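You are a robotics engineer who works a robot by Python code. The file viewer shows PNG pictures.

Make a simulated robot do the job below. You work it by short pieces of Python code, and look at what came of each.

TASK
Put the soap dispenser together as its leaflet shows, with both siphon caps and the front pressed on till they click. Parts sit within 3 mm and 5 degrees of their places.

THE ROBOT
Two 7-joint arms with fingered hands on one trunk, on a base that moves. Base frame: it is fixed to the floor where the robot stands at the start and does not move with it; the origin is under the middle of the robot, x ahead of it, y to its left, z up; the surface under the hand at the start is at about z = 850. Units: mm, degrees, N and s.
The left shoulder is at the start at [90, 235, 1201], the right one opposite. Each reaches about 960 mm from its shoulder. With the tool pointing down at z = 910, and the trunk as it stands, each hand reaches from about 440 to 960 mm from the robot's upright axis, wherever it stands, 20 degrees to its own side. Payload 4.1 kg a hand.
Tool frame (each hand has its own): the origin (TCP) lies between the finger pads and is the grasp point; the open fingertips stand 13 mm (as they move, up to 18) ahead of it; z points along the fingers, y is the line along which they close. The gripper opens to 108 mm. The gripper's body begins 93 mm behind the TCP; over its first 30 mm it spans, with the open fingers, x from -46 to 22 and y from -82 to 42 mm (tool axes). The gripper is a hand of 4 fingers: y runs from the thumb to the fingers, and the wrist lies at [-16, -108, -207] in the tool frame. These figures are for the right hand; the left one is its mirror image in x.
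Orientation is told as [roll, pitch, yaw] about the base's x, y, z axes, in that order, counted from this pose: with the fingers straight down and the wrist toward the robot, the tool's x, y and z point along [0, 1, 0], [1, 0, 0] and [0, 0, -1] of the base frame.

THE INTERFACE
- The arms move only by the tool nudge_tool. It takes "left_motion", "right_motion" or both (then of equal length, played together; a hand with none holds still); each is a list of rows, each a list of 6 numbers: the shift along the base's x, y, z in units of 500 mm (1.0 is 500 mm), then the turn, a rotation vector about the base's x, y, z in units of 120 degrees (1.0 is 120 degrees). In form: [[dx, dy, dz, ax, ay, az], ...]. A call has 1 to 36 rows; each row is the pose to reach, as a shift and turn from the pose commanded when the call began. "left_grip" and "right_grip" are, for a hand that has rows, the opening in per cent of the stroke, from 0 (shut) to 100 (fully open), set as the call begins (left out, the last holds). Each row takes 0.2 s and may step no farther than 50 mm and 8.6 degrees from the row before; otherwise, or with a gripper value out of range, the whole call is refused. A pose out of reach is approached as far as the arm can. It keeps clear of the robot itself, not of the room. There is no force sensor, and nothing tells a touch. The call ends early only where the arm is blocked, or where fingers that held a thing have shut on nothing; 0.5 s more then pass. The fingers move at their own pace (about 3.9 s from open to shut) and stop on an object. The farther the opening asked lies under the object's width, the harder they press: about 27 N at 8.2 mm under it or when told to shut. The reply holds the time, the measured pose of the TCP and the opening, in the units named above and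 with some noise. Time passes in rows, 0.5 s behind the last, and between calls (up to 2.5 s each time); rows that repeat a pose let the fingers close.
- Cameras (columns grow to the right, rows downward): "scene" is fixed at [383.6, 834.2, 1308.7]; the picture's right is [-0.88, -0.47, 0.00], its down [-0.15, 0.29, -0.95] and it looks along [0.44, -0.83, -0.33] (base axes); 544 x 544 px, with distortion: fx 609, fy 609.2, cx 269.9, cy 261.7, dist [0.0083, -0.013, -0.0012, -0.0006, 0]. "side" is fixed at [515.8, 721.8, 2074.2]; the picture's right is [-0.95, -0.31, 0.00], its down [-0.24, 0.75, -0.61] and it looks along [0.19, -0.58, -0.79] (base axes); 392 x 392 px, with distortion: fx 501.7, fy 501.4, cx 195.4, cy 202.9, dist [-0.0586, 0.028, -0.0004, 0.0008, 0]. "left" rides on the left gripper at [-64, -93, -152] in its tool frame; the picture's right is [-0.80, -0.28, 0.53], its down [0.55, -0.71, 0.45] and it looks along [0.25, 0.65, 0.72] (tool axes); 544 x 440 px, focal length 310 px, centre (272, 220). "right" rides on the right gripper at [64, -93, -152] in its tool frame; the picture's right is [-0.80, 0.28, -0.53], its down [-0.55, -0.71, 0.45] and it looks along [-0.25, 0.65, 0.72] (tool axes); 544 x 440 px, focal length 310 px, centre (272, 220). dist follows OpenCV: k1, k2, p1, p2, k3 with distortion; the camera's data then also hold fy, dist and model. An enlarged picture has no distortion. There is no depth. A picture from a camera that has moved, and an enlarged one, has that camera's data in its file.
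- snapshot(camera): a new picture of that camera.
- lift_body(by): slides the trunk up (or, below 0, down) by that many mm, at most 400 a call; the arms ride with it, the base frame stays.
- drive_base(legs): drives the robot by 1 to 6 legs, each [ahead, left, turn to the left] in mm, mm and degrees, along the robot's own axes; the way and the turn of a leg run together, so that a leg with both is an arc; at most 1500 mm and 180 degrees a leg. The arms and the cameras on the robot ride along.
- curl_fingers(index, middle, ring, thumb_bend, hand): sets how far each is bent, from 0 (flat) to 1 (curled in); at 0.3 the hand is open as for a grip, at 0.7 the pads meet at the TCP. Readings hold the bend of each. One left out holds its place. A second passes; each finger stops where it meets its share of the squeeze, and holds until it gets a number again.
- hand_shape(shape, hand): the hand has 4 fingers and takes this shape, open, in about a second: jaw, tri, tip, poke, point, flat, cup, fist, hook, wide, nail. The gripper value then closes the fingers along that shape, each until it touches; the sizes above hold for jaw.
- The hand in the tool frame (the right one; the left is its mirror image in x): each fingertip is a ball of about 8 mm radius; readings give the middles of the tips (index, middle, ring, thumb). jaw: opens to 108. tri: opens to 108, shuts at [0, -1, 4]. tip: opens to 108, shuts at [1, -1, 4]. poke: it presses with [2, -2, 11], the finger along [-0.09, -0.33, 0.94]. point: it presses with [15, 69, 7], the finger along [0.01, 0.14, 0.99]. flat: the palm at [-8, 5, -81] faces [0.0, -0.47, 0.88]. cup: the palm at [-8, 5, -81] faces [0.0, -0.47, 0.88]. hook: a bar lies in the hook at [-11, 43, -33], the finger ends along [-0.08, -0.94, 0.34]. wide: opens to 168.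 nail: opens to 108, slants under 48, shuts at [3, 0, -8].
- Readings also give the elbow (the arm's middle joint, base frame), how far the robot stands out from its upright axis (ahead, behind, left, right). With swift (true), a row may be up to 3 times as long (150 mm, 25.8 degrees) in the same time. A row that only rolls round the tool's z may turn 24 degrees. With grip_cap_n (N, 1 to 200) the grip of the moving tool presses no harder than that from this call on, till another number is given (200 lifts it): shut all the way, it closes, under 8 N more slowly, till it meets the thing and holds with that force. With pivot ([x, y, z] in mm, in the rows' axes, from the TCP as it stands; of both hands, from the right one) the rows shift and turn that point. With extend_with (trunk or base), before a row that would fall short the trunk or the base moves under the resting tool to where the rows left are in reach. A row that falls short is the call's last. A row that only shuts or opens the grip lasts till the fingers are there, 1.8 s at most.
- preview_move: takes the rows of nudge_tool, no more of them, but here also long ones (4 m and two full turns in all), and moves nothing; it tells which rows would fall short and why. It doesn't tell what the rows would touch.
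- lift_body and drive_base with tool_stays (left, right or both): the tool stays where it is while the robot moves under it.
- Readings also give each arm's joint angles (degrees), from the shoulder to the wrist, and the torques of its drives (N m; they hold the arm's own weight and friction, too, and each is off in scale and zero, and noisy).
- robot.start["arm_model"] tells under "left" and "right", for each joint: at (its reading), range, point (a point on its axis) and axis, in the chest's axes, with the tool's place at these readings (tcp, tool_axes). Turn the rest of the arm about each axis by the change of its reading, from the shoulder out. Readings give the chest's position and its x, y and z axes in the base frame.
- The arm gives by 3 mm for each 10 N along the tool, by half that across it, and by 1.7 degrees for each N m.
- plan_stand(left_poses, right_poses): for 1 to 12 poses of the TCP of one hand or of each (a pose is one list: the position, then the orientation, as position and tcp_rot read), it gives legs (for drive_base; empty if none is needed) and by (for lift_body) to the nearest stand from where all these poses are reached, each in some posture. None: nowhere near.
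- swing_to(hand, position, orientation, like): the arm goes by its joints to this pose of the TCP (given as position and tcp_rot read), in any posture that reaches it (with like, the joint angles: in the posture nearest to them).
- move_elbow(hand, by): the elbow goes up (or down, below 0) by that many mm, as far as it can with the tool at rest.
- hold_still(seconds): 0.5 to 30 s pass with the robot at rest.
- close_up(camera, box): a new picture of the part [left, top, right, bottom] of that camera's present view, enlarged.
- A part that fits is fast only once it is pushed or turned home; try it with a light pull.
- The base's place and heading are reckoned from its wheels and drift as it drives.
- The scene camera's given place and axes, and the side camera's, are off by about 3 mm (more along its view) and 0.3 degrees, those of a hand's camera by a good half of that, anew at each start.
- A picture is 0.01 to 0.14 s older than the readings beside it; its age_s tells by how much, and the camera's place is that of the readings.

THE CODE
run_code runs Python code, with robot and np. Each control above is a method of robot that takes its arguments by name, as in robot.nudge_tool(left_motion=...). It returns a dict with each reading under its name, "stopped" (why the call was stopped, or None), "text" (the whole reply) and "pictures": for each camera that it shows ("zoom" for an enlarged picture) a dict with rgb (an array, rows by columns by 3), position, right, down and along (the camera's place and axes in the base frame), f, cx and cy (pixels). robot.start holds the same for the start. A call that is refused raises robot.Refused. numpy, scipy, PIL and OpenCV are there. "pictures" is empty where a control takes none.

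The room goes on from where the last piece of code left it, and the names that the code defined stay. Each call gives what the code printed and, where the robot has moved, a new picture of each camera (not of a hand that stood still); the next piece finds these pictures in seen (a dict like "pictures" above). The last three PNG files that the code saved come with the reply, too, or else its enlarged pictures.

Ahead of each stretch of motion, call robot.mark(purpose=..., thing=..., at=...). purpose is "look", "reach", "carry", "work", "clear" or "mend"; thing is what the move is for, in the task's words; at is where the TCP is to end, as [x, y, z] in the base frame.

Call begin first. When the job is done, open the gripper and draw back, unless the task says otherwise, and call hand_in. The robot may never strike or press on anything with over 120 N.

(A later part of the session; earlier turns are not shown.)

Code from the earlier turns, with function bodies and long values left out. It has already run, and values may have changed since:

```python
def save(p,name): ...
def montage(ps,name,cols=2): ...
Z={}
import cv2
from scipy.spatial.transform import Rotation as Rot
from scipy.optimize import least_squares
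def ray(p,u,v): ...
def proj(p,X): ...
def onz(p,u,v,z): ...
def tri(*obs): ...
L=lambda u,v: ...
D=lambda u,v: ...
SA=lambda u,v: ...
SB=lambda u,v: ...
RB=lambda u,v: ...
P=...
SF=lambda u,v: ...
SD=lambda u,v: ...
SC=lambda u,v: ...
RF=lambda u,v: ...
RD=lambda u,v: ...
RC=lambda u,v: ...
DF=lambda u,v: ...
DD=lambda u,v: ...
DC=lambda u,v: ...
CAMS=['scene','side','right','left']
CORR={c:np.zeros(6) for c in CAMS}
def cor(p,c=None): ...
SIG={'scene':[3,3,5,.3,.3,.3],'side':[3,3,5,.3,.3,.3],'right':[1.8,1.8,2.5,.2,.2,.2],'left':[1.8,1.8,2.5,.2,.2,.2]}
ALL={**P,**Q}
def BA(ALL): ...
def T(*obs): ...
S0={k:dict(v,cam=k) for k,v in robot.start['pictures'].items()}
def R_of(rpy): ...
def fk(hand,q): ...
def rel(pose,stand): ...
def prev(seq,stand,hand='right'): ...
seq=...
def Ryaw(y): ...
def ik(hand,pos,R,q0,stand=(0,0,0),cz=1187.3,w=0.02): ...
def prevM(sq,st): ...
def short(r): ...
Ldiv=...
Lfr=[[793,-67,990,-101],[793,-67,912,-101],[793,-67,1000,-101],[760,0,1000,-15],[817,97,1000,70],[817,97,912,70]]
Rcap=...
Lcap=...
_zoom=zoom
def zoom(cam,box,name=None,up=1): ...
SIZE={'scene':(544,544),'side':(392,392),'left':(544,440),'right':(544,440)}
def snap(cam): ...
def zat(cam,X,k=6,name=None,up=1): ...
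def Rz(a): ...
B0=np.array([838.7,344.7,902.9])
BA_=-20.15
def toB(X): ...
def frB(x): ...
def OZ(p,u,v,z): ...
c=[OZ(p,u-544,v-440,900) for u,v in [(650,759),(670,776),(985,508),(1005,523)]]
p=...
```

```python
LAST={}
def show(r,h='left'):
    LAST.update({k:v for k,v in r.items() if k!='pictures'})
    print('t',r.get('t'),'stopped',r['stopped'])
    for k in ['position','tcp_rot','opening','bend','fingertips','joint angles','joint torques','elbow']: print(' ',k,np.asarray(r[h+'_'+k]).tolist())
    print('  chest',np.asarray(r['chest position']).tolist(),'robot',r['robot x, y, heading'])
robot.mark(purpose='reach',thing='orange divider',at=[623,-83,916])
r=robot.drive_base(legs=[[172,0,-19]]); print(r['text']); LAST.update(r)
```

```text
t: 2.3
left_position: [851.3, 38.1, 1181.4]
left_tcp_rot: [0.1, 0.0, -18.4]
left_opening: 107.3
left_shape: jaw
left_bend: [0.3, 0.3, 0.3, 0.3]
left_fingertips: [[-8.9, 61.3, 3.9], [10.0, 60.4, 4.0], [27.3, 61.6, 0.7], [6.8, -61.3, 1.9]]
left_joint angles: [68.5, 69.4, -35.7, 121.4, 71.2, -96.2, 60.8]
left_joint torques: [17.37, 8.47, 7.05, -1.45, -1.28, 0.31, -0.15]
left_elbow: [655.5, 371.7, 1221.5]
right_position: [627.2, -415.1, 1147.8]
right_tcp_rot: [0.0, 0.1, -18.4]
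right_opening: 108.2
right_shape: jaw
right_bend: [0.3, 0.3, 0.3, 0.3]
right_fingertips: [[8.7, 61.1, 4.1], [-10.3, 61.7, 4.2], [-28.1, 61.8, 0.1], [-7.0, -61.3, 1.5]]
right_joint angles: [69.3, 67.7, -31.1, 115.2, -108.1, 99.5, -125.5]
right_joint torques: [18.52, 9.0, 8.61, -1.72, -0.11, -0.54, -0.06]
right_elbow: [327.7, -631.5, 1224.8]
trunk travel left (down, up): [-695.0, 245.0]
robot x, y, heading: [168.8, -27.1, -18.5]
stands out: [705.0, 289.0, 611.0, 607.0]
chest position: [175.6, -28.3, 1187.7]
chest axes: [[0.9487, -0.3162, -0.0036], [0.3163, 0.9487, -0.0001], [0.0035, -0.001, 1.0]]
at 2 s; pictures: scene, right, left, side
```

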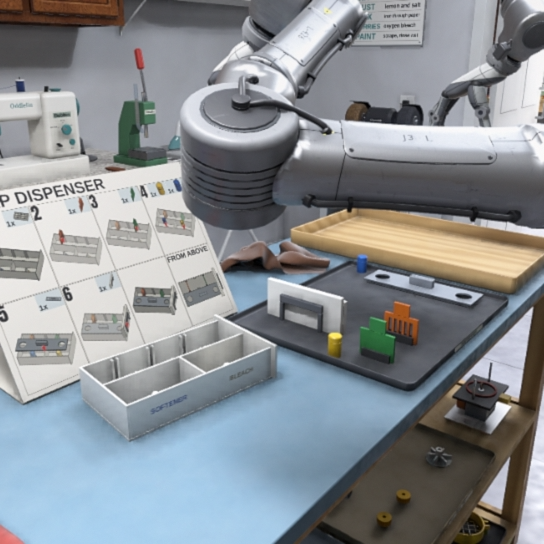

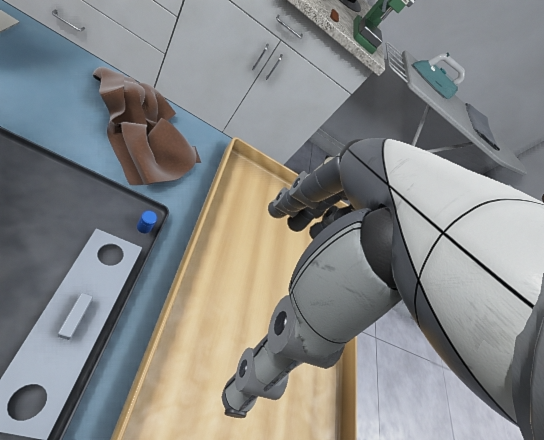

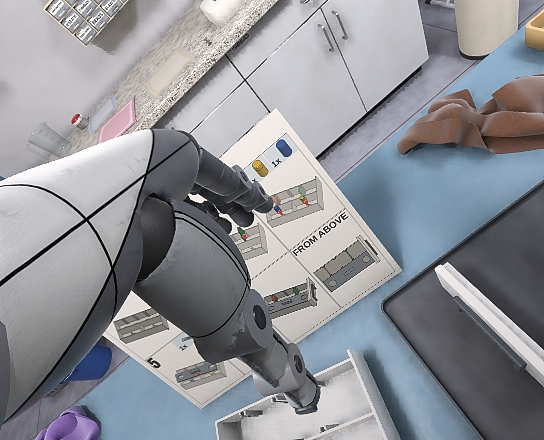

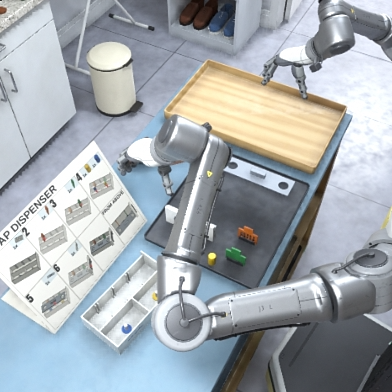

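```python
Z['l2_front']=zat('left',[830,-70,900],4); Z['l2_body']=zat('left',[870,110,900],3); Z['r2_cov']=zat('right',[740,-345,865],4)
CMD={'p':np.array(LAST['left_position'],float),'R':R_of(LAST['left_tcp_rot'])}
def plan(wps,vmax=42,wmax=7.5,blend=40,nmin=2,hold=0):
    """wps: list of (pos,R). Rounded corners, eased start and end."""
    pts=[(CMD['p'],CMD['R'])]+[(np.array(p,float),(Ryaw(R) if np.isscalar(R) else R)) for p,R in wps]
    V=np.array([np.r_[p-CMD['p'],np.degrees(Rot.from_matrix(R@CMD['R'].T).as_rotvec())] for p,R in pts])
    dense=[V[0]]
    for i in range(1,len(V)-1):
        la=np.linalg.norm(V[i,:3]-V[i-1,:3]); lb=np.linalg.norm(V[i+1,:3]-V[i,:3])
        b=blend[i-1] if hasattr(blend,'__len__') else blend
        a=V[i]+(V[i-1]-V[i])*min(b/max(la,1e-6),.5); c=V[i]+(V[i+1]-V[i])*min(b/max(lb,1e-6),.5)
        for t in np.linspace(0,1,15): dense.append((1-t)**2*a+2*t*(1-t)*V[i]+t*t*c)
    dense.append(V[-1]); dense=np.array(dense); d=np.diff(dense,axis=0)
    s=np.r_[0,np.cumsum(np.maximum(np.linalg.norm(d[:,:3],axis=1)/vmax,np.linalg.norm(d[:,3:],axis=1)/wmax)+1e-9)]
    n=max(nmin,int(np.ceil(s[-1])))
    while True:
        k=np.arange(n); w=np.minimum(1,np.minimum((k+.8)/2.5,(n-k-.4)/2.8))
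        if w.sum()>=s[-1]: break
        n+=1
    ss=np.cumsum(w)/w.sum()*s[-1]
    rows=np.array([[np.interp(x,s,dense[:,j]) for j in range(6)] for x in ss]); rows=np.vstack([rows]+[rows[-1:]]*hold)
    return rows/[500,500,500,120,120,120],pts[-1]
def go(wps,grip=None,check=True,quiet=False,cap=None,**kw):
    rows,end=plan(wps,**kw); assert len(rows)<=36,len(rows)
    if check:
        t=robot.preview_move(left_motion=rows.tolist())['text']
        assert t.startswith('every row'),t
    a={'left_motion':rows.tolist()}
    if grip is not None: a['left_grip']=float(grip)/108*100
    if cap is not None: a['grip_cap_n']=cap
    r=robot.nudge_tool(**a); CMD['p'],CMD['R']=end
    if quiet and not r['stopped']: LAST.update({k:v for k,v in r.items() if k!='pictures'})
    else: print(len(rows),'rows; cmd',CMD['p']); show(r)
    assert not r['stopped'],r['text']
    return r
robot.mark(purpose='reach',thing='orange divider',at=[623,-83,916])
r=robot.hand_shape(shape='tri',hand='left'); show(r)
r=go([([640,-75,1030],-100.7),([623.3,-82.7,960],-100.7)],grip=34,blend=70)
```

```text
t 3.2 stopped None
  position [851.4, 36.9, 1179.8]
  tcp_rot [0.1, 0.0, -18.4]
  opening 105.2
  bend [0.3, 0.3, 0.93, 0.31]
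  fingertips [[-10.6, 61.3, 4.2], [10.0, 60.4, 4.0], [27.3, -7.8, -56.0], [6.8, -61.3, 1.9]]
  joint angles [68.5, 69.4, -35.7, 121.4, 71.2, -96.1, 60.7]
  joint torques [18.11, 8.13, 7.01, -1.61, -1.24, 0.21, -0.13]
  elbow [655.5, 371.7, 1221.5]
  chest [175.9, -28.4, 1187.7] robot [168.7, -27.0, -18.5]
15 rows; cmd [623.3 -82.7 960. ]
t 7.3 stopped None
  position [622.5, -82.8, 958.4]
  tcp_rot [-0.2, 0.1, -100.7]
  opening 35.3
  bend [0.58, 0.58, 0.95, 0.57]
  fingertips [[-9.2, 24.1, 3.7], [9.3, 24.1, 4.2], [26.8, -8.3, -58.7], [2.0, -25.1, 2.4]]
  joint angles [46.0, 55.4, -42.5, 141.8, 78.1, -71.3, 4.2]
  joint torques [15.42, 7.64, 6.13, 1.89, -0.66, 0.49, -0.13]
  elbow [645.8, 349.8, 1066.9]
  chest [175.5, -28.7, 1187.7] robot [168.8, -27.0, -18.5]
at 7 s; pictures: scene, left, side, 136_zoom.png, 138_zoom.png, 140_zoom.png
```

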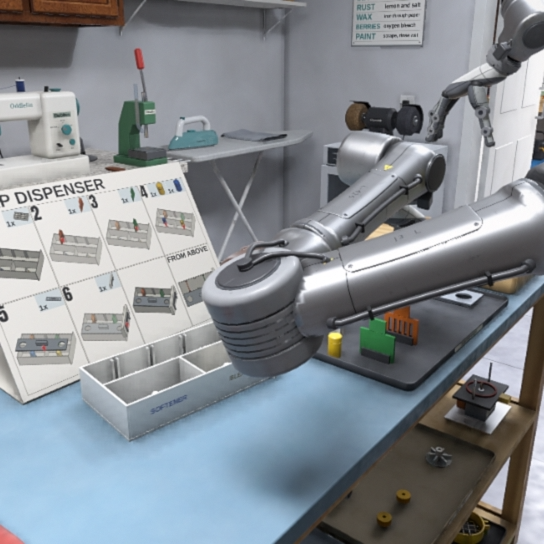

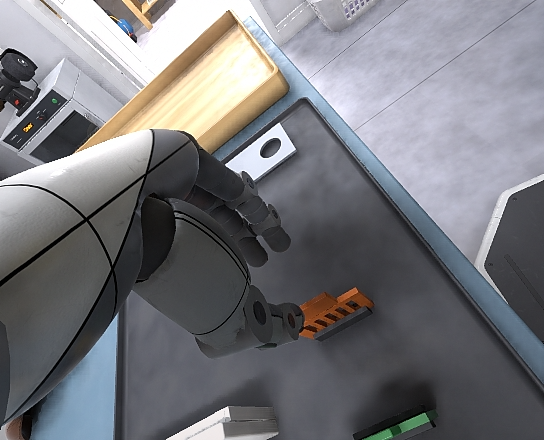

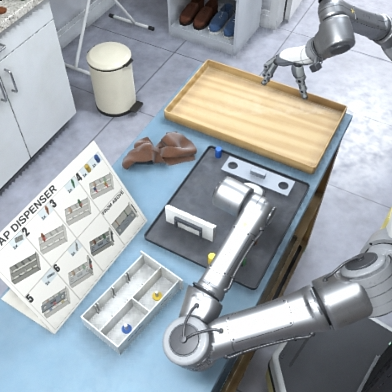

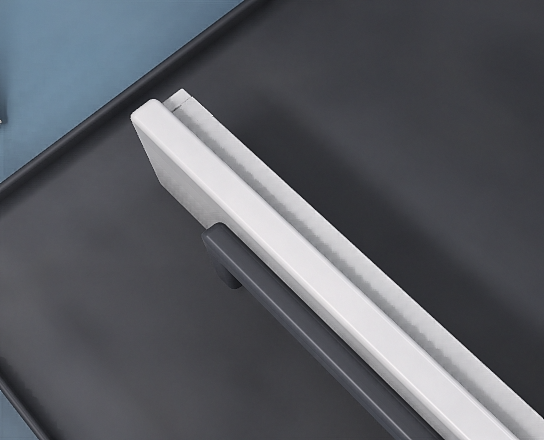

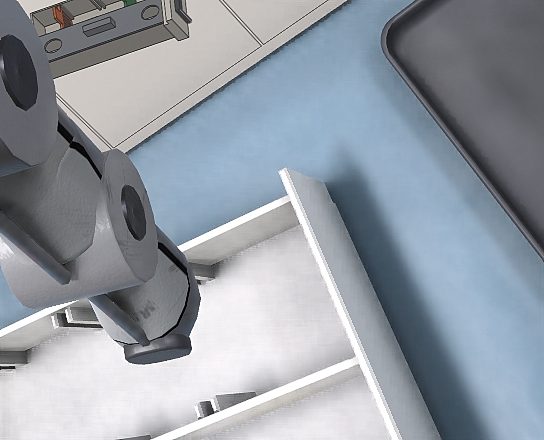

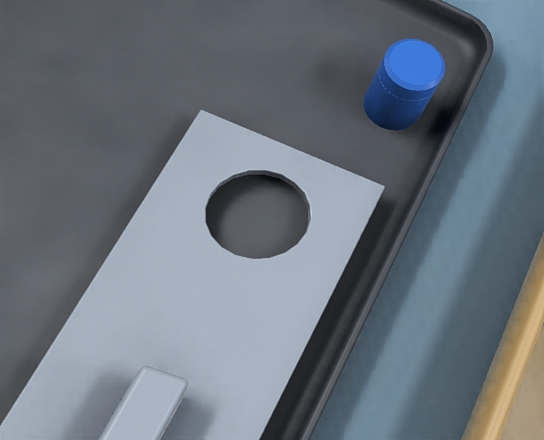

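```python
def box_edges(x0,x1,y0,y1,z0,z1):
    c=lambda i,j,k:np.array([(x0,x1)[i],(y0,y1)[j],(z0,z1)[k]],float); E=[]
    for a in (0,1):
        for b in (0,1): E+=[(c(0,a,b),c(1,a,b)),(c(a,0,b),c(a,1,b)),(c(a,b,0),c(a,b,1))]
    return E
def circ(x,y,z,r,n=32):
    t=np.linspace(0,2*np.pi,n+1); Pp=np.c_[x+r*np.cos(t),y+r*np.sin(t),z+0*t]; return list(zip(Pp[:-1],Pp[1:]))
def place(E,R,t): return [(R@a+t,R@b+t) for a,b in E]
DIV=box_edges(-29.9,29.9,-2,2,0,46)+box_edges(-14,14,-2,2,46,68)
BODY=box_edges(0,130,-234,0,-52,0)+box_edges(66,127,-234,-3,0,0)+box_edges(3,63,-117.2,-3,0,0)+box_edges(3,63,-234,-120.2,0,0)+box_edges(-9.5,139.5,-238,-234,-49,2.5)+circ(34,-58.7,-21.7,3.5)+circ(34,-178.7,-21.7,3.5)
for b in (-49.4,-106.9,-164.4):
    for s_ in (-4.05,4.05): BODY+=[(np.array([66,b+s_,-3.]),np.array([71,b+s_,-3.])),(np.array([122,b+s_,-3.]),np.array([127,b+s_,-3.]))]
def draw(p,Es,q=None,up=1):
    q=cor(p) if q is None else q
    im=np.ascontiguousarray(np.asarray(p['rgb']).astype(np.uint8)); im=cv2.resize(im,None,fx=up,fy=up,interpolation=cv2.INTER_CUBIC)
    for E,col in zip(Es,[(255,0,0),(0,255,0),(0,255,255),(255,0,255)]):
        for a,b in E:
            if min((a-q['position'])@q['along'],(b-q['position'])@q['along'])<10: continue
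            u=(proj(q,np.array([a,b]))*up-.5)*16
            cv2.line(im,tuple(int(x) for x in u[0]),tuple(int(x) for x in u[1]),col,1,cv2.LINE_AA,4)
    return {'rgb':im}
OR0=np.array([623.25,-82.7,854]); GR0=np.array([638.2,-4.0,854])
Z['l3_or']=zat('left',[620,-82,890],4); Z['l3_gr']=zat('left',[630,-4,880],4); Z['l3_cov']=zat('left',[560,-300,863],4)
Es=[place(DIV,Rz(-10.7),OR0)+place(DIV,Rz(-10.7),GR0),place(BODY,Rz(BA_),B0),place(box_edges(-115,115,-32,32,0,0),Rz(-10.5),np.array([651.6,-328.2,863]))]
montage([draw(Z[k],Es) for k in ['l3_or','l3_gr','l3_cov','l2_body']],'a.png')
montage([draw(Z[k],Es) for k in ['s_div','r_div','l_body','r_body']],'b.png')
```

```text
at 7 s; pictures: a.png, b.png
```

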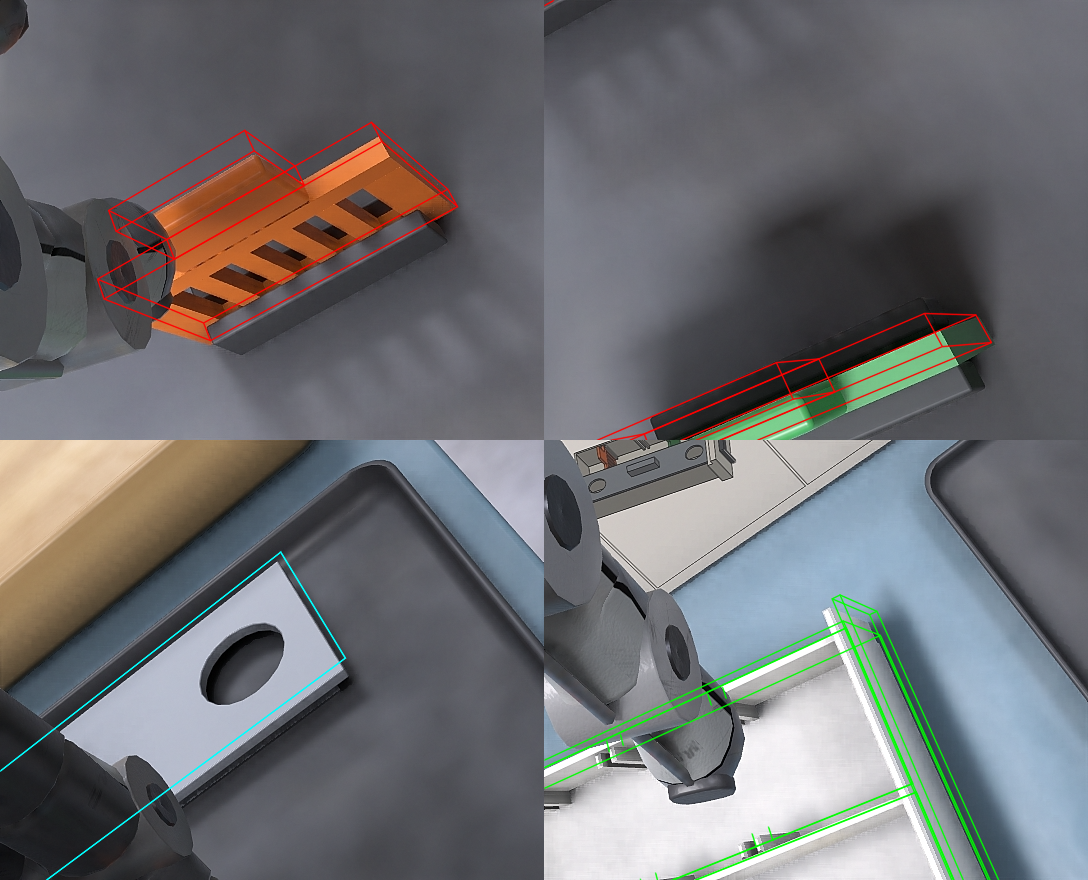

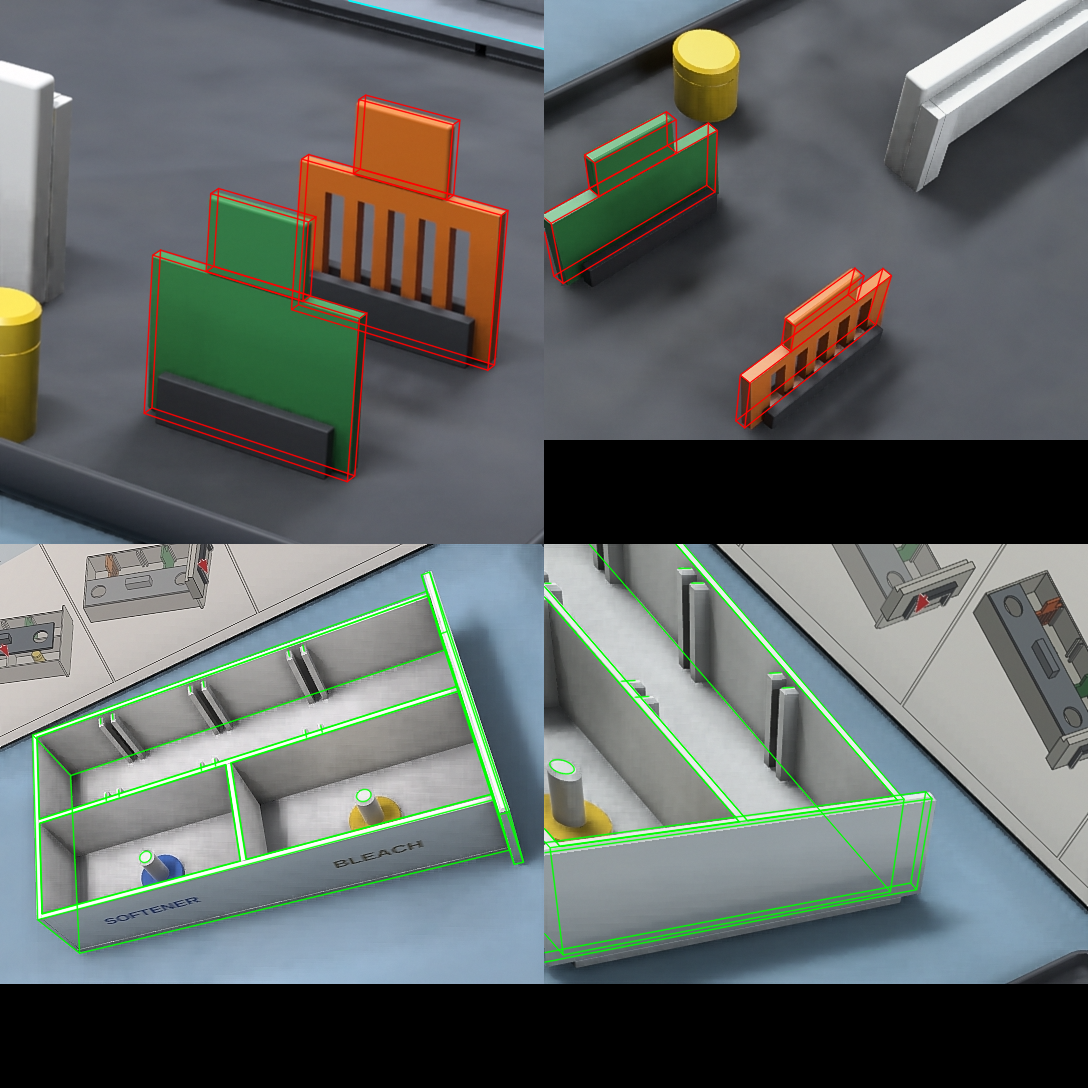

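```python
Z['l3_tip']=zoom('left',[235,200,326,273]); Z['l3_fr']=zoom('left',[160,330,296,440])
def tcp(): return np.array(LAST['left_position'],float),R_of(LAST['left_tcp_rot'])
def tipdraw(p,q=None):
    q=cor(p) if q is None else q
    im=np.ascontiguousarray(p['rgb']).copy(); t,R=tcp()
    for f in LAST['left_fingertips']:
        X=R@np.array(f)+t; d=X-q['position']; d/=np.linalg.norm(d); e1=np.cross(d,[0,0,1]);e1/=np.linalg.norm(e1);e2=np.cross(d,e1)
        a=np.linspace(0,2*np.pi,40)[:,None]; u=proj(q,X+8*(np.cos(a)*e1+np.sin(a)*e2))
        cv2.polylines(im,[(u*16).astype(np.int32)],True,(0,255,0),1,cv2.LINE_AA,4)
    return {'rgb':im}
def bright(p,g=0.55): return dict(p,rgb=(255*(np.asarray(p['rgb'])/255.)**g).astype(np.uint8))
t,R=tcp(); p=Z['l3_tip']; print(R.T@(p['position']-t),R.T@p['along']*1000,R.T@p['right']*1000)
montage([tipdraw(bright(p)),tipdraw(bright(p),p),Z['l3_fr'],Z['l3_or']],'a.png')
```

```text
[ -64.08  -90.95 -153.62] [248.53 649.96 718.2 ] [-797.39 -283.73  532.68]
at 7 s; pictures: a.png
```

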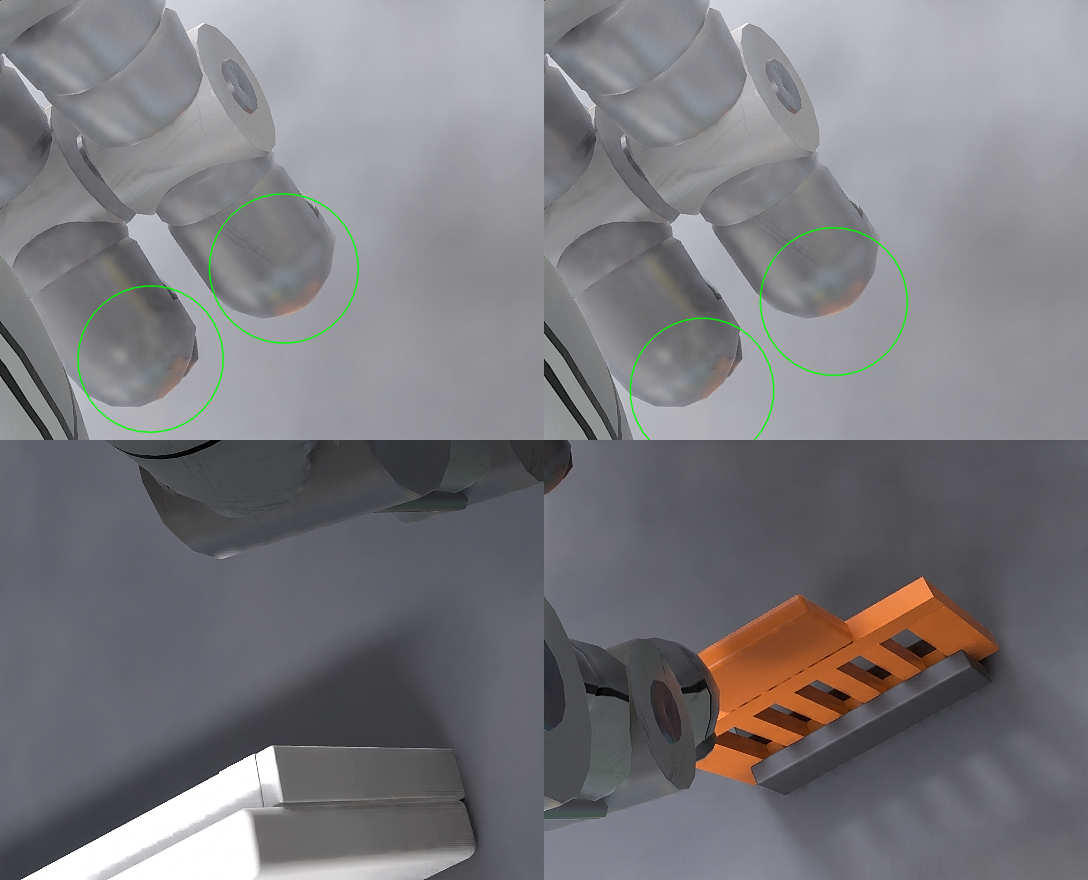

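```python
M=lambda k,ox=0,oy=0:(lambda u,v:(Z[k],u-ox,v-oy))
OBS={k:list(v) for k,v in ALL.items() if k in ['rear far top','rear near top','rear near bot','near wall front outer','flange far top in','flange near top in','T junction','post blue','post yellow','slot1 far a','slot1 far b','slot3 far a','slot3 far b','yellow top','cover c1','cover c2','cover c3','hole1','hole2','or tab near','or tab far','gr tab near']}
OBS['rear far top'].append(M('l_slot1')(25,172))
OBS['post blue'].append(M('l_pb',0,440)(239,633)); OBS['post yellow'].append(M('l_py',544,440)(797,627))
OBS['cover c1']+=[M('s_c1')(188,300),M('r2_cov')(201,110)]
OBS['cover c2']+=[M('s_c1')(339,218),M('r2_cov')(385,186)]
OBS['cover c3']+=[M('s_c2',544)(804,317),M('l3_cov',0,440)(343,668)]
OBS['cover c4']=[M('s_c2',544)(929,213),DC(371,606),M('l3_cov',0,440)(277,561)]
OBS['hole1']+=[M('s_c1')(378,286),M('r2_cov')(258.5,214.5)]
OBS['hole2']+=[M('s_c2',544)(730.5,232),M('l3_cov',0,440)(242.5,664.5)]
OBS['blue top']=[M('s_c1')(173.5,80),M('r2_cov')(414.5,62),DC(56,469)]
OBS['yellow top'].append(M('s_y',0,544)(280,690))
OBS['or c1']=[M('r_or',544,440)(650,759),M('l3_or')(392,155),SD(1043,214)]
OBS['or c2']=[M('r_or',544,440)(670,776),M('l3_or')(380,137),SD(1049.5,209.5)]
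OBS['gr c1']=[M('l3_gr',544)(957,361),SD(902,319)]
OBS['gr c2']=[M('l3_gr',544)(941,332),SD(909.5,314),RD(549,224)]
OBS['flange ridge']=[M('r_fl',0,440)(342,519),M('l2_body')(282,170),L(854,55)]
OBS['near rib3 a']=[M('l_slot3',544)(807,344),M('l2_body')(197,403)]
OBS['near rib3 b']=[M('l_slot3',544)(852,330),M('l2_body')(216,396)]
OBS['front ch near']=[M('r_f1')(360,169),M('l3_fr',0,440)(254,754),M('s_f',544,544)(858,666)]
OBS['front ch far']=[M('r_f2',544)(908,133),M('l2_front')(182,89)]
def pkey(p): return (p['cam'],)+tuple(np.round(p['position'],1))
STARTK={pkey(S0['left']),pkey(S0['right'])}
# working frame = the robot's readings after the drive; ODO moves start-frame poses into it
ODO=np.zeros(4); PN={}
def cor(p,c=None,odo=None,pn=None):
    c=CORR[p['cam']] if c is None else c; odo=ODO if odo is None else odo
    if pn is None: pn=PN.get(pkey(p),np.zeros(6))
    c=c+pn
    R=np.array([p['right'],p['down'],p['along']]).T
    U,_,Vt=np.linalg.svd(R); R=U@Vt
    R2=R@Rot.from_rotvec(np.radians(c[3:])).as_matrix(); t=np.array(p['position'])+R@c[:3]
    if p['cam'] in('scene','side') or pkey(p) in STARTK:
        G=Rz(odo[3]); o=np.array([170,-30,0.]); t=G@(t-o)+o+odo[:3]; R2=G@R2
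    q=dict(p); q['position']=t; q['right'],q['down'],q['along']=R2.T
    return q
def BA2(OBS):
    names=list(OBS); keys=sorted({pkey(o[0]) for n in names for o in OBS[n] if o[0]['cam'] in('left','right')})
    X0=np.array([T(*OBS[n])[0] for n in names]); n0=28+6*len(keys)
    def res(x):
        C={c:x[6*i:6*i+6] for i,c in enumerate(CAMS)}; odo=x[24:28]; pn={k:x[28+6*i:34+6*i] for i,k in enumerate(keys)}
        X=x[n0:].reshape(-1,3); r=[]; cache={}
        for n,Xi in zip(names,X):
            for p,u,v in OBS[n]:
                if id(p) not in cache: cache[id(p)]=cor(p,C[p['cam']],odo,pn.get(pkey(p),np.zeros(6)))
                r+=list((proj(cache[id(p)],Xi)-[u,v])/1.2)
        for c in CAMS: r+=list(C[c]/np.array(SIG[c]))
        r+=list(odo/[5,5,.3,.5])
        for k in keys: r+=list(pn[k]/[.4,.4,.4,.04,.04,.04])
        return np.array(r)
    s=least_squares(res,np.r_[np.zeros(n0),X0.ravel()],loss='soft_l1',f_scale=2)
    cov=np.linalg.inv(s.jac.T@s.jac); sd_=np.sqrt(np.diag(cov))
    for i,c in enumerate(CAMS): CORR[c]=s.x[6*i:6*i+6]; print(c,CORR[c],sd_[6*i:6*i+6])
    ODO[:]=s.x[24:28]; print('odo',ODO,sd_[24:28])
    for i,k in enumerate(keys): PN[k]=s.x[28+6*i:34+6*i]; print(k,PN[k])
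    out={n:s.x[n0+3*i:n0+3*i+3] for i,n in enumerate(names)}
    for i,n in enumerate(names): print(n,out[n],sd_[n0+3*i:n0+3*i+3],T(*OBS[n])[1])
    return out
W=BA2(OBS)
```

```text
scene [ 0.88 -1.28  1.61  0.06  0.14 -0.07] [1.74 2.1  2.03 0.12 0.12 0.11]
side [ 0.25  1.27 -1.1   0.1  -0.13  0.12] [2.48 2.48 3.2  0.11 0.11 0.12]
right [ 0.98 -0.41 -2.34  0.02  0.18  0.23] [1.53 1.3  1.6  0.13 0.16 0.12]
left [ 1.27  2.08  0.6  -0.38  0.1  -0.23] [1.21 1.05 1.38 0.12 0.13 0.13]
odo [-0.66 -0.15  0.01  0.61] [1.19 1.77 0.3  0.12]
('left', np.float64(532.1), np.float64(211.2), np.float64(1334.0)) [ 0.03  0.26  0.02 -0.02 -0.    0.01]
('left', np.float64(576.9), np.float64(18.1), np.float64(1112.4)) [ 0.01  0.09  0.02 -0.    0.   -0.01]
('left', np.float64(742.7), np.float64(5.3), np.float64(1333.6)) [ 0.02 -0.26 -0.03  0.02  0.   -0.01]
('right', np.float64(461.5), np.float64(-159.8), np.float64(1299.7)) [ 0.24 -0.14  0.03  0.01  0.02  0.01]
('right', np.float64(557.6), np.float64(-325.3), np.float64(1299.7)) [-0.19  0.11 -0.09 -0.01 -0.02 -0.  ]
rear far top [956.66 307.34 901.31] [1.56 1.26 2.41] [0.2, 0.3, 0.2, 0.2]
rear near top [833.57 350.56 901.54] [1.31 1.15 2.3 ] [0.1, 0.3, 0.2]
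rear near bot [835.03 350.79 849.63] [1.34 1.18 2.48] [0.3, 0.3, 0.1]
near wall front outer [755.3  128.74 901.01] [0.87 0.98 2.15] [0.0, 0.0]
flange far top in [886.26  81.29 905.54] [1.24 1.24 2.35] [0.7, 0.5, 0.2]
flange near top in [747.02 130.67 905.34] [0.85 0.97 2.13] [0.1, 0.1]
T junction [853.89 216.34 901.58] [1.15 1.07 2.27] [0.3, 0.9, 0.1, 0.5]
post blue [846.2  283.53 879.96] [1.49 1.   2.72] [0.3, 0.1, 0.2]
post yellow [805.57 170.17 880.72] [0.97 0.83 2.35] [0.3, 0.2, 0.2, 0.1]
slot1 far a [936.28 265.94 898.6 ] [1.5  1.27 2.43] [0.2, 0.1, 0.2]
slot1 far b [933.35 258.34 898.63] [1.48 1.26 2.43] [0.2, 0.3, 0.1]
slot3 far a [897.49 157.18 898.43] [1.11 1.   2.29] [0.4, 0.0, 0.1, 0.3]
slot3 far b [894.74 149.49 898.38] [1.09 1.   2.29] [0.5, 0.4, 0.2, 0.2]
or tab far [635.89 -79.85 921.02] [0.78 0.98 1.93] [0.1, 0.4, 0.3]
or tab near [609.23 -74.7  921.78] [0.79 0.98 1.91] [0.4, 0.3, 0.2]
gr tab near [623.26   3.57 921.83] [0.72 0.87 1.9 ] [0.3, 0.2, 0.3]
yellow top [697.85  22.04 889.11] [0.68 0.87 2.03] [0.7, 0.5, 0.9, 0.2]
cover c1 [ 772.58 -312.71  862.12] [1.19 1.69 2.33] [0.4, 0.5, 0.8, 0.5, 0.4]
cover c2 [ 761.54 -376.46  862.14] [1.3  1.88 2.38] [0.6, 0.2, 1.4, 0.5, 0.7]
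cover c3 [ 545.71 -273.01  862.58] [1.1  1.52 2.05] [0.7, 0.5, 0.8, 0.2, 0.2]
hole1 [ 740.47 -339.83  862.29] [1.2  1.75 2.31] [0.4, 0.5, 0.6, 0.2, 0.4]
hole2 [ 566.7  -308.61  862.81] [1.14 1.62 2.1 ] [0.2, 0.1, 0.3, 0.1, 0.2]
cover c4 [ 534.69 -335.21  863.6 ] [1.22 1.99 2.11] [0.2, 0.3, 0.4]
blue top [ 799.25 -372.36  888.87] [1.36 1.85 2.37] [0.3, 0.1, 0.4]
or c1 [593.39 -71.46 899.67] [0.78 0.95 1.92] [0.2, 0.4, 0.2]
or c2 [592.7  -75.07 899.82] [0.78 0.96 1.92] [0.1, 0.1, 0.1]
gr c1 [607.44   7.14 899.29] [0.73 0.82 1.94] [0.0, 0.0]
gr c2 [606.71   3.75 899.47] [0.72 0.83 1.93] [0.2, 0.0, 0.2]
flange ridge [884.92  80.26 908.01] [1.11 0.97 2.28] [0.2, 0.2, 0.2]
near rib3 a [848.87 174.79 897.51] [1.15 0.89 2.5 ] [0.3, 0.3]
near rib3 b [846.17 167.03 897.22] [1.14 0.88 2.49] [0.3, 0.3]
front ch near [716.53 -62.6  913.26] [0.73 0.91 1.99] [0.3, 0.1, 0.3]
front ch far [868.1  -88.6  912.82] [1.27 1.06 2.29] [0.3, 0.3]
at 7 s; pictures: none, as the robot has not moved
```

```python
def closeh(mm=0,n=1,cap=None):
    a={'left_motion':[[0]*6]*n,'left_grip':mm/108*100}
    if cap is not None: a['grip_cap_n']=cap
    r=robot.nudge_tool(**a); show(r); return r
LOG=[]
def camtcp():
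    p=snap('left'); t,R=tcp(); c=p['position']-R@np.array([-64.4,-92.6,-152.4]); LOG.append(np.r_[t-CMD['p'],c-CMD['p']]); print('read-cmd',t-CMD['p'],'cam-cmd',c-CMD['p'])
camtcp()
r=go([([622.6,-78.3,940],-100.1),([622.6,-78.3,916],-100.1)],grip=22,vmax=20,blend=10); camtcp()
r=closeh(0); camtcp()
Z['l4']=zat('left',[622,-78,895],3); Z['s4']=zat('scene',[622,-78,895],6)
montage([bright(Z['l4'],.75),Z['s4']],'a.png')
```

```text
read-cmd [-0.8 -0.1 -1.6] cam-cmd [-0.79 -1.79 -0.39]
5 rows; cmd [622.6 -78.3 916. ]
t 8.8 stopped None
  position [620.2, -78.9, 917.3]
  tcp_rot [-0.4, 0.2, -100.2]
  opening 19.2
  bend [0.62, 0.62, 0.95, 0.63]
  fingertips [[-9.2, 18.9, 6.0], [10.6, 17.7, 4.4], [27.1, -8.1, -59.8], [0.8, -19.3, 2.3]]
  joint angles [41.1, 54.6, -45.7, 140.9, 71.8, -69.2, 1.9]
  joint torques [14.91, 7.14, 6.14, 3.14, -0.65, 0.49, -0.06]
  elbow [625.1, 357.6, 1044.2]
  chest [175.4, -28.6, 1187.7] robot [168.8, -27.0, -18.5]
read-cmd [-2.4 -0.6  1.3] cam-cmd [-3.57 -1.53  0.23]
t 10.5 stopped None
  position [620.1, -79.2, 917.6]
  tcp_rot [-0.3, 0.2, -100.3]
  opening 1.2
  bend [0.71, 0.71, 0.98, 0.68]
  fingertips [[-8.9, 5.6, 3.8], [7.0, 5.5, 2.8], [27.1, -8.0, -65.5], [-1.6, -7.7, 1.7]]
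  joint angles [41.1, 54.6, -45.7, 141.0, 71.8, -69.2, 1.9]
  joint torques [14.07, 6.98, 5.86, 2.4, -0.69, 0.43, -0.12]
  elbow [625.1, 357.6, 1044.2]
  chest [175.4, -28.8, 1187.7] robot [168.8, -27.0, -18.5]
read-cmd [-2.5 -0.9  1.6] cam-cmd [-3.59 -1.75  0.44]
at 10 s; pictures: scene, left, side, a.png
```

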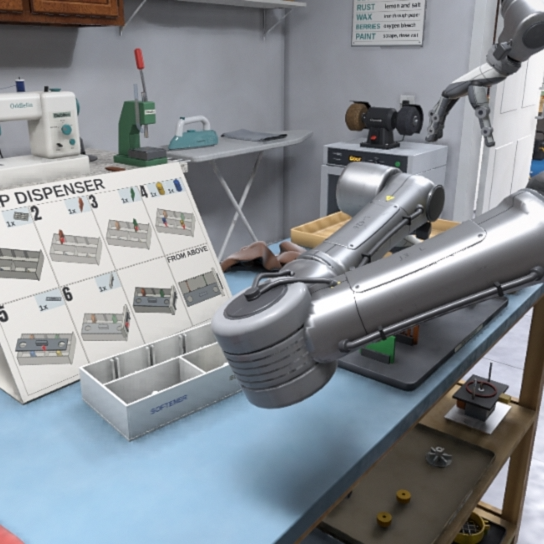

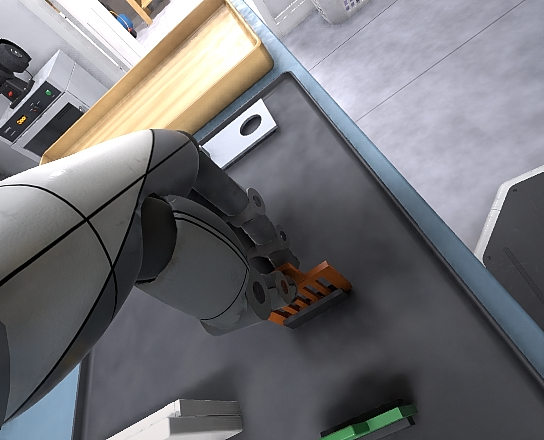

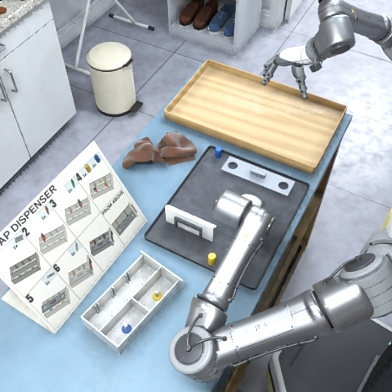

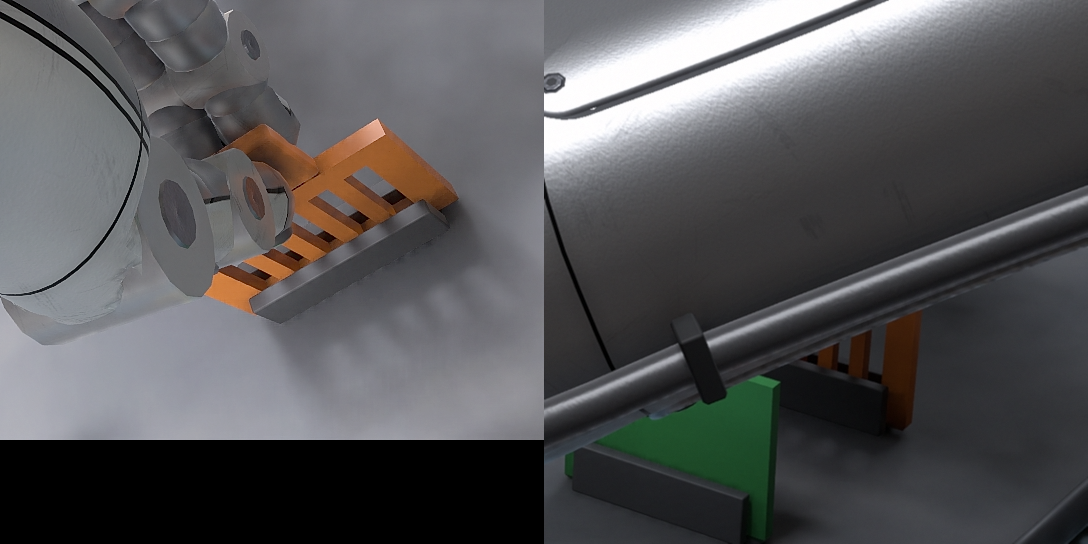

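```python
B0=np.array([833.9,350.4,901.5]); BA_=-19.5
for k in ['rear far top','near wall front outer','T junction','post blue','post yellow','slot1 far a','slot1 far b','slot3 far a','slot3 far b','near rib3 a','near rib3 b','flange ridge','flange near top in']: print(k,toB(W[k]))
s1=frB([96.5,-49.4,0]); print(s1)
robot.mark(purpose='carry',thing='orange divider',at=[float(s1[0]),float(s1[1]),916])
tg=frB([95,-50.2,0])
r=go([([622.6,-78.3,965],-100.1),([665,-55,1012],-101),([tg[0]-20,tg[1]-25,1012],-109.5),([tg[0],tg[1],978],-109.5)],blend=[22,40,40]); camtcp()
Z['l5']=zat('left',frB([96.5,-49.4,15]),2.5); Z['s5']=zat('scene',frB([96.5,-49.4,25]),5);Z['d5']=zat('side',frB([96.5,-49.4,25]),5)
montage([Z['l5'],Z['s5'],Z['d5']],'a.png')
```

```text
rear far top [130.09   0.39  -0.19]
near wall front outer [  -0.1  -235.18   -0.49]
T junction [  63.59 -119.7     0.08]
post blue [ 33.91 -58.93 -21.54]
post yellow [  33.46 -179.35  -20.78]
slot1 far a [124.7  -45.44  -2.9 ]
slot1 far b [124.48 -53.58  -2.87]
slot3 far a [ 124.44 -160.91   -3.07]
slot3 far b [ 124.42 -169.08   -3.12]
near rib3 a [  72.73 -160.54   -3.99]
near rib3 b [  72.77 -168.76   -4.28]
flange ridge [ 138.27 -237.61    6.51]
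flange near top in [  -8.55 -236.13    3.84]
[908.37 271.62 901.5 ]
15 rows; cmd [906.69 271.37 978.  ]
t 14.7 stopped None
  position [905.8, 271.0, 978.5]
  tcp_rot [-0.1, -0.1, -109.5]
  opening 1.2
  bend [0.7, 0.71, 1.0, 0.68]
  fingertips [[-6.7, 8.7, 3.8], [11.7, 3.9, 2.8], [27.4, -4.2, -70.9], [-1.6, -7.7, 1.7]]
  joint angles [46.3, 69.9, -23.7, 71.7, 111.6, -101.1, -77.8]
  joint torques [17.82, 16.13, 6.51, 1.92, 0.33, -0.16, -0.11]
  elbow [617.3, 417.4, 1141.1]
  chest [175.2, -27.3, 1187.5] robot [168.8, -27.0, -18.5]
read-cmd [-0.89 -0.37  0.5 ] cam-cmd [ 0.06 -0.32  0.85]
at 15 s; pictures: scene, left, side, a.png
```

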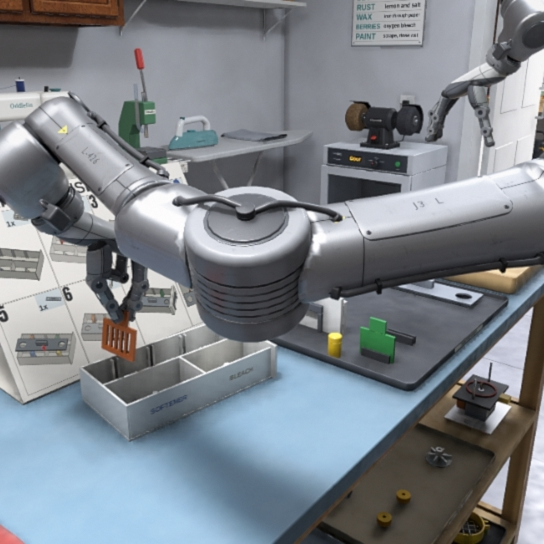

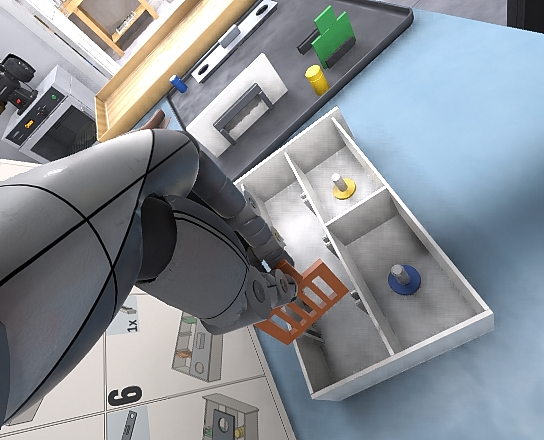

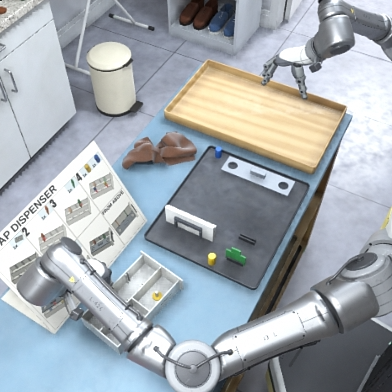

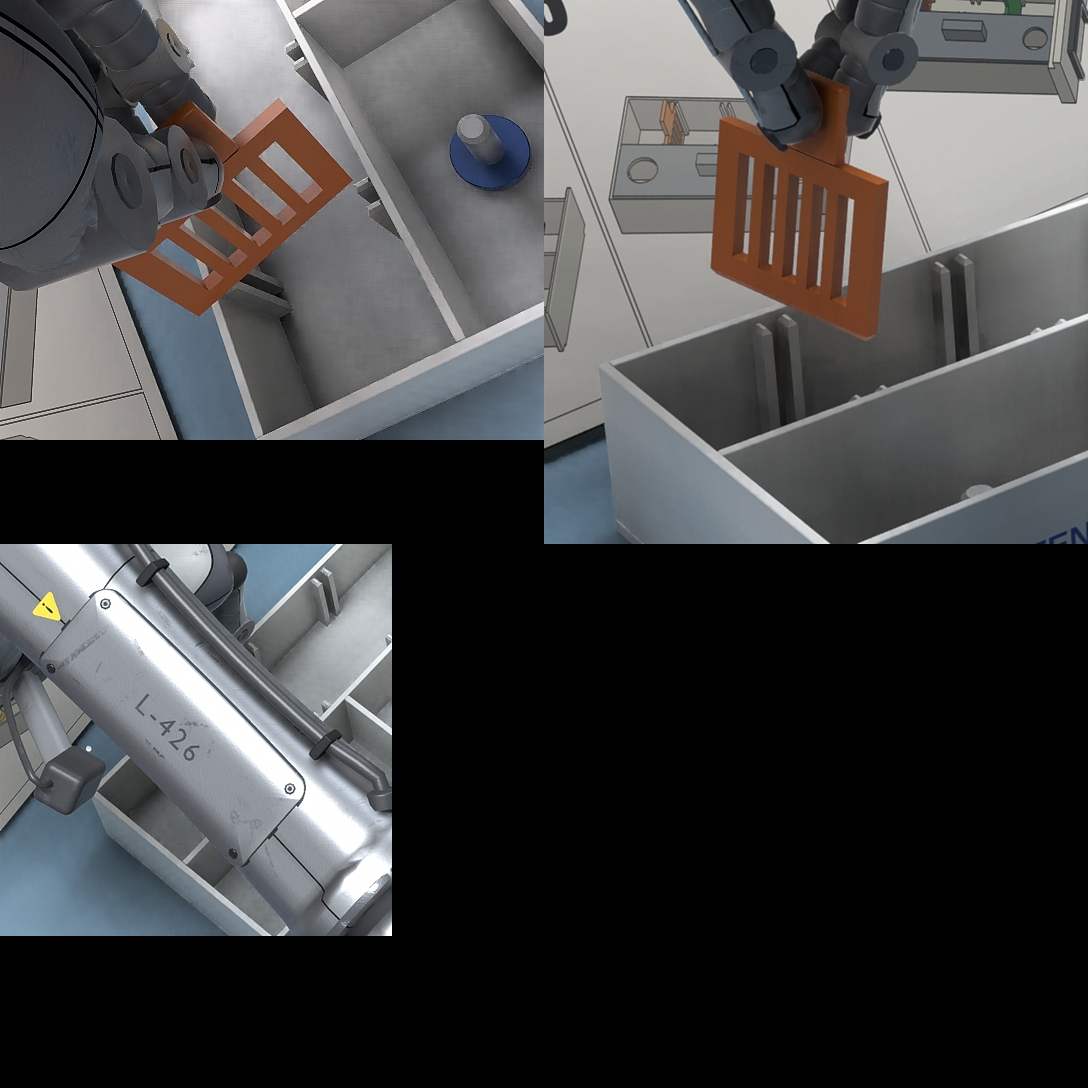

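```python
def tile(cam,X,half=90,out=360,full=None):
    p=cor(snap(cam) if full is None else full)
    u,v=proj(p,X) if len(X)==3 else X
    Wd,H=SIZE[cam]; w=int(round(Wd/6));h=int(round(H/6))
    l=int(np.clip(round(u-w/2),0,Wd-w)); t=int(np.clip(round(v-h/2),0,H-h))
    z=zoom(cam,[l,t,l+w,t+h]); im=np.asarray(z['rgb'])
    o,d=ray(p,u,v); uu,vv=proj(cor(z),o+300*d)
    a=int(np.clip(round(uu-half),0,im.shape[1]-2*half)); b=int(np.clip(round(vv-half),0,im.shape[0]-2*half)); s=out/(2*half)
    c=cv2.resize(im[b:b+2*half,a:a+2*half],(out,out),interpolation=cv2.INTER_CUBIC).astype(float)
    lo,hi=np.percentile(c,[.3,99.7]); c=np.clip((c-lo)/(hi-lo+1e-6),0,1)**.85*255
    return dict(z,rgb=c.astype(np.uint8),f=z['f']*s,cx=(z['cx']-a)*s,cy=(z['cy']-b)*s)
def sheet(items,name,cols=3):
    F={c:snap(c) for c in {i[0] for i in items}}
    ts=[tile(i[0],i[1],*(i[2:]),full=F[i[0]]) for i in items]; montage(ts,name,cols)
    def f(u,v): return (ts[int(v//360)*cols+int(u//360)],u%360,v%360)
    f.ts=ts
    return f
A=sheet([('left',frB(x)) for x in ([0,0,0],[130,0,0],[64.5,-3,0],[63,-118.7,0],[1.5,-118.7,0],[69,-49.4,-3],[34,-58.7,-21.5],[34,-179,-21.5],[0,-235,0])],'a.png')
Bq=sheet([('left',(320,263)),('left',(346,291)),('left',(287,342)),('left',(258,324)),('scene',(104,319),50),('scene',(135,331),50),('scene',(102,348),50),('scene',(132,361),50),('scene',(122,365),100)],'b.png')
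```

```text
at 15 s; pictures: a.png, b.png
```

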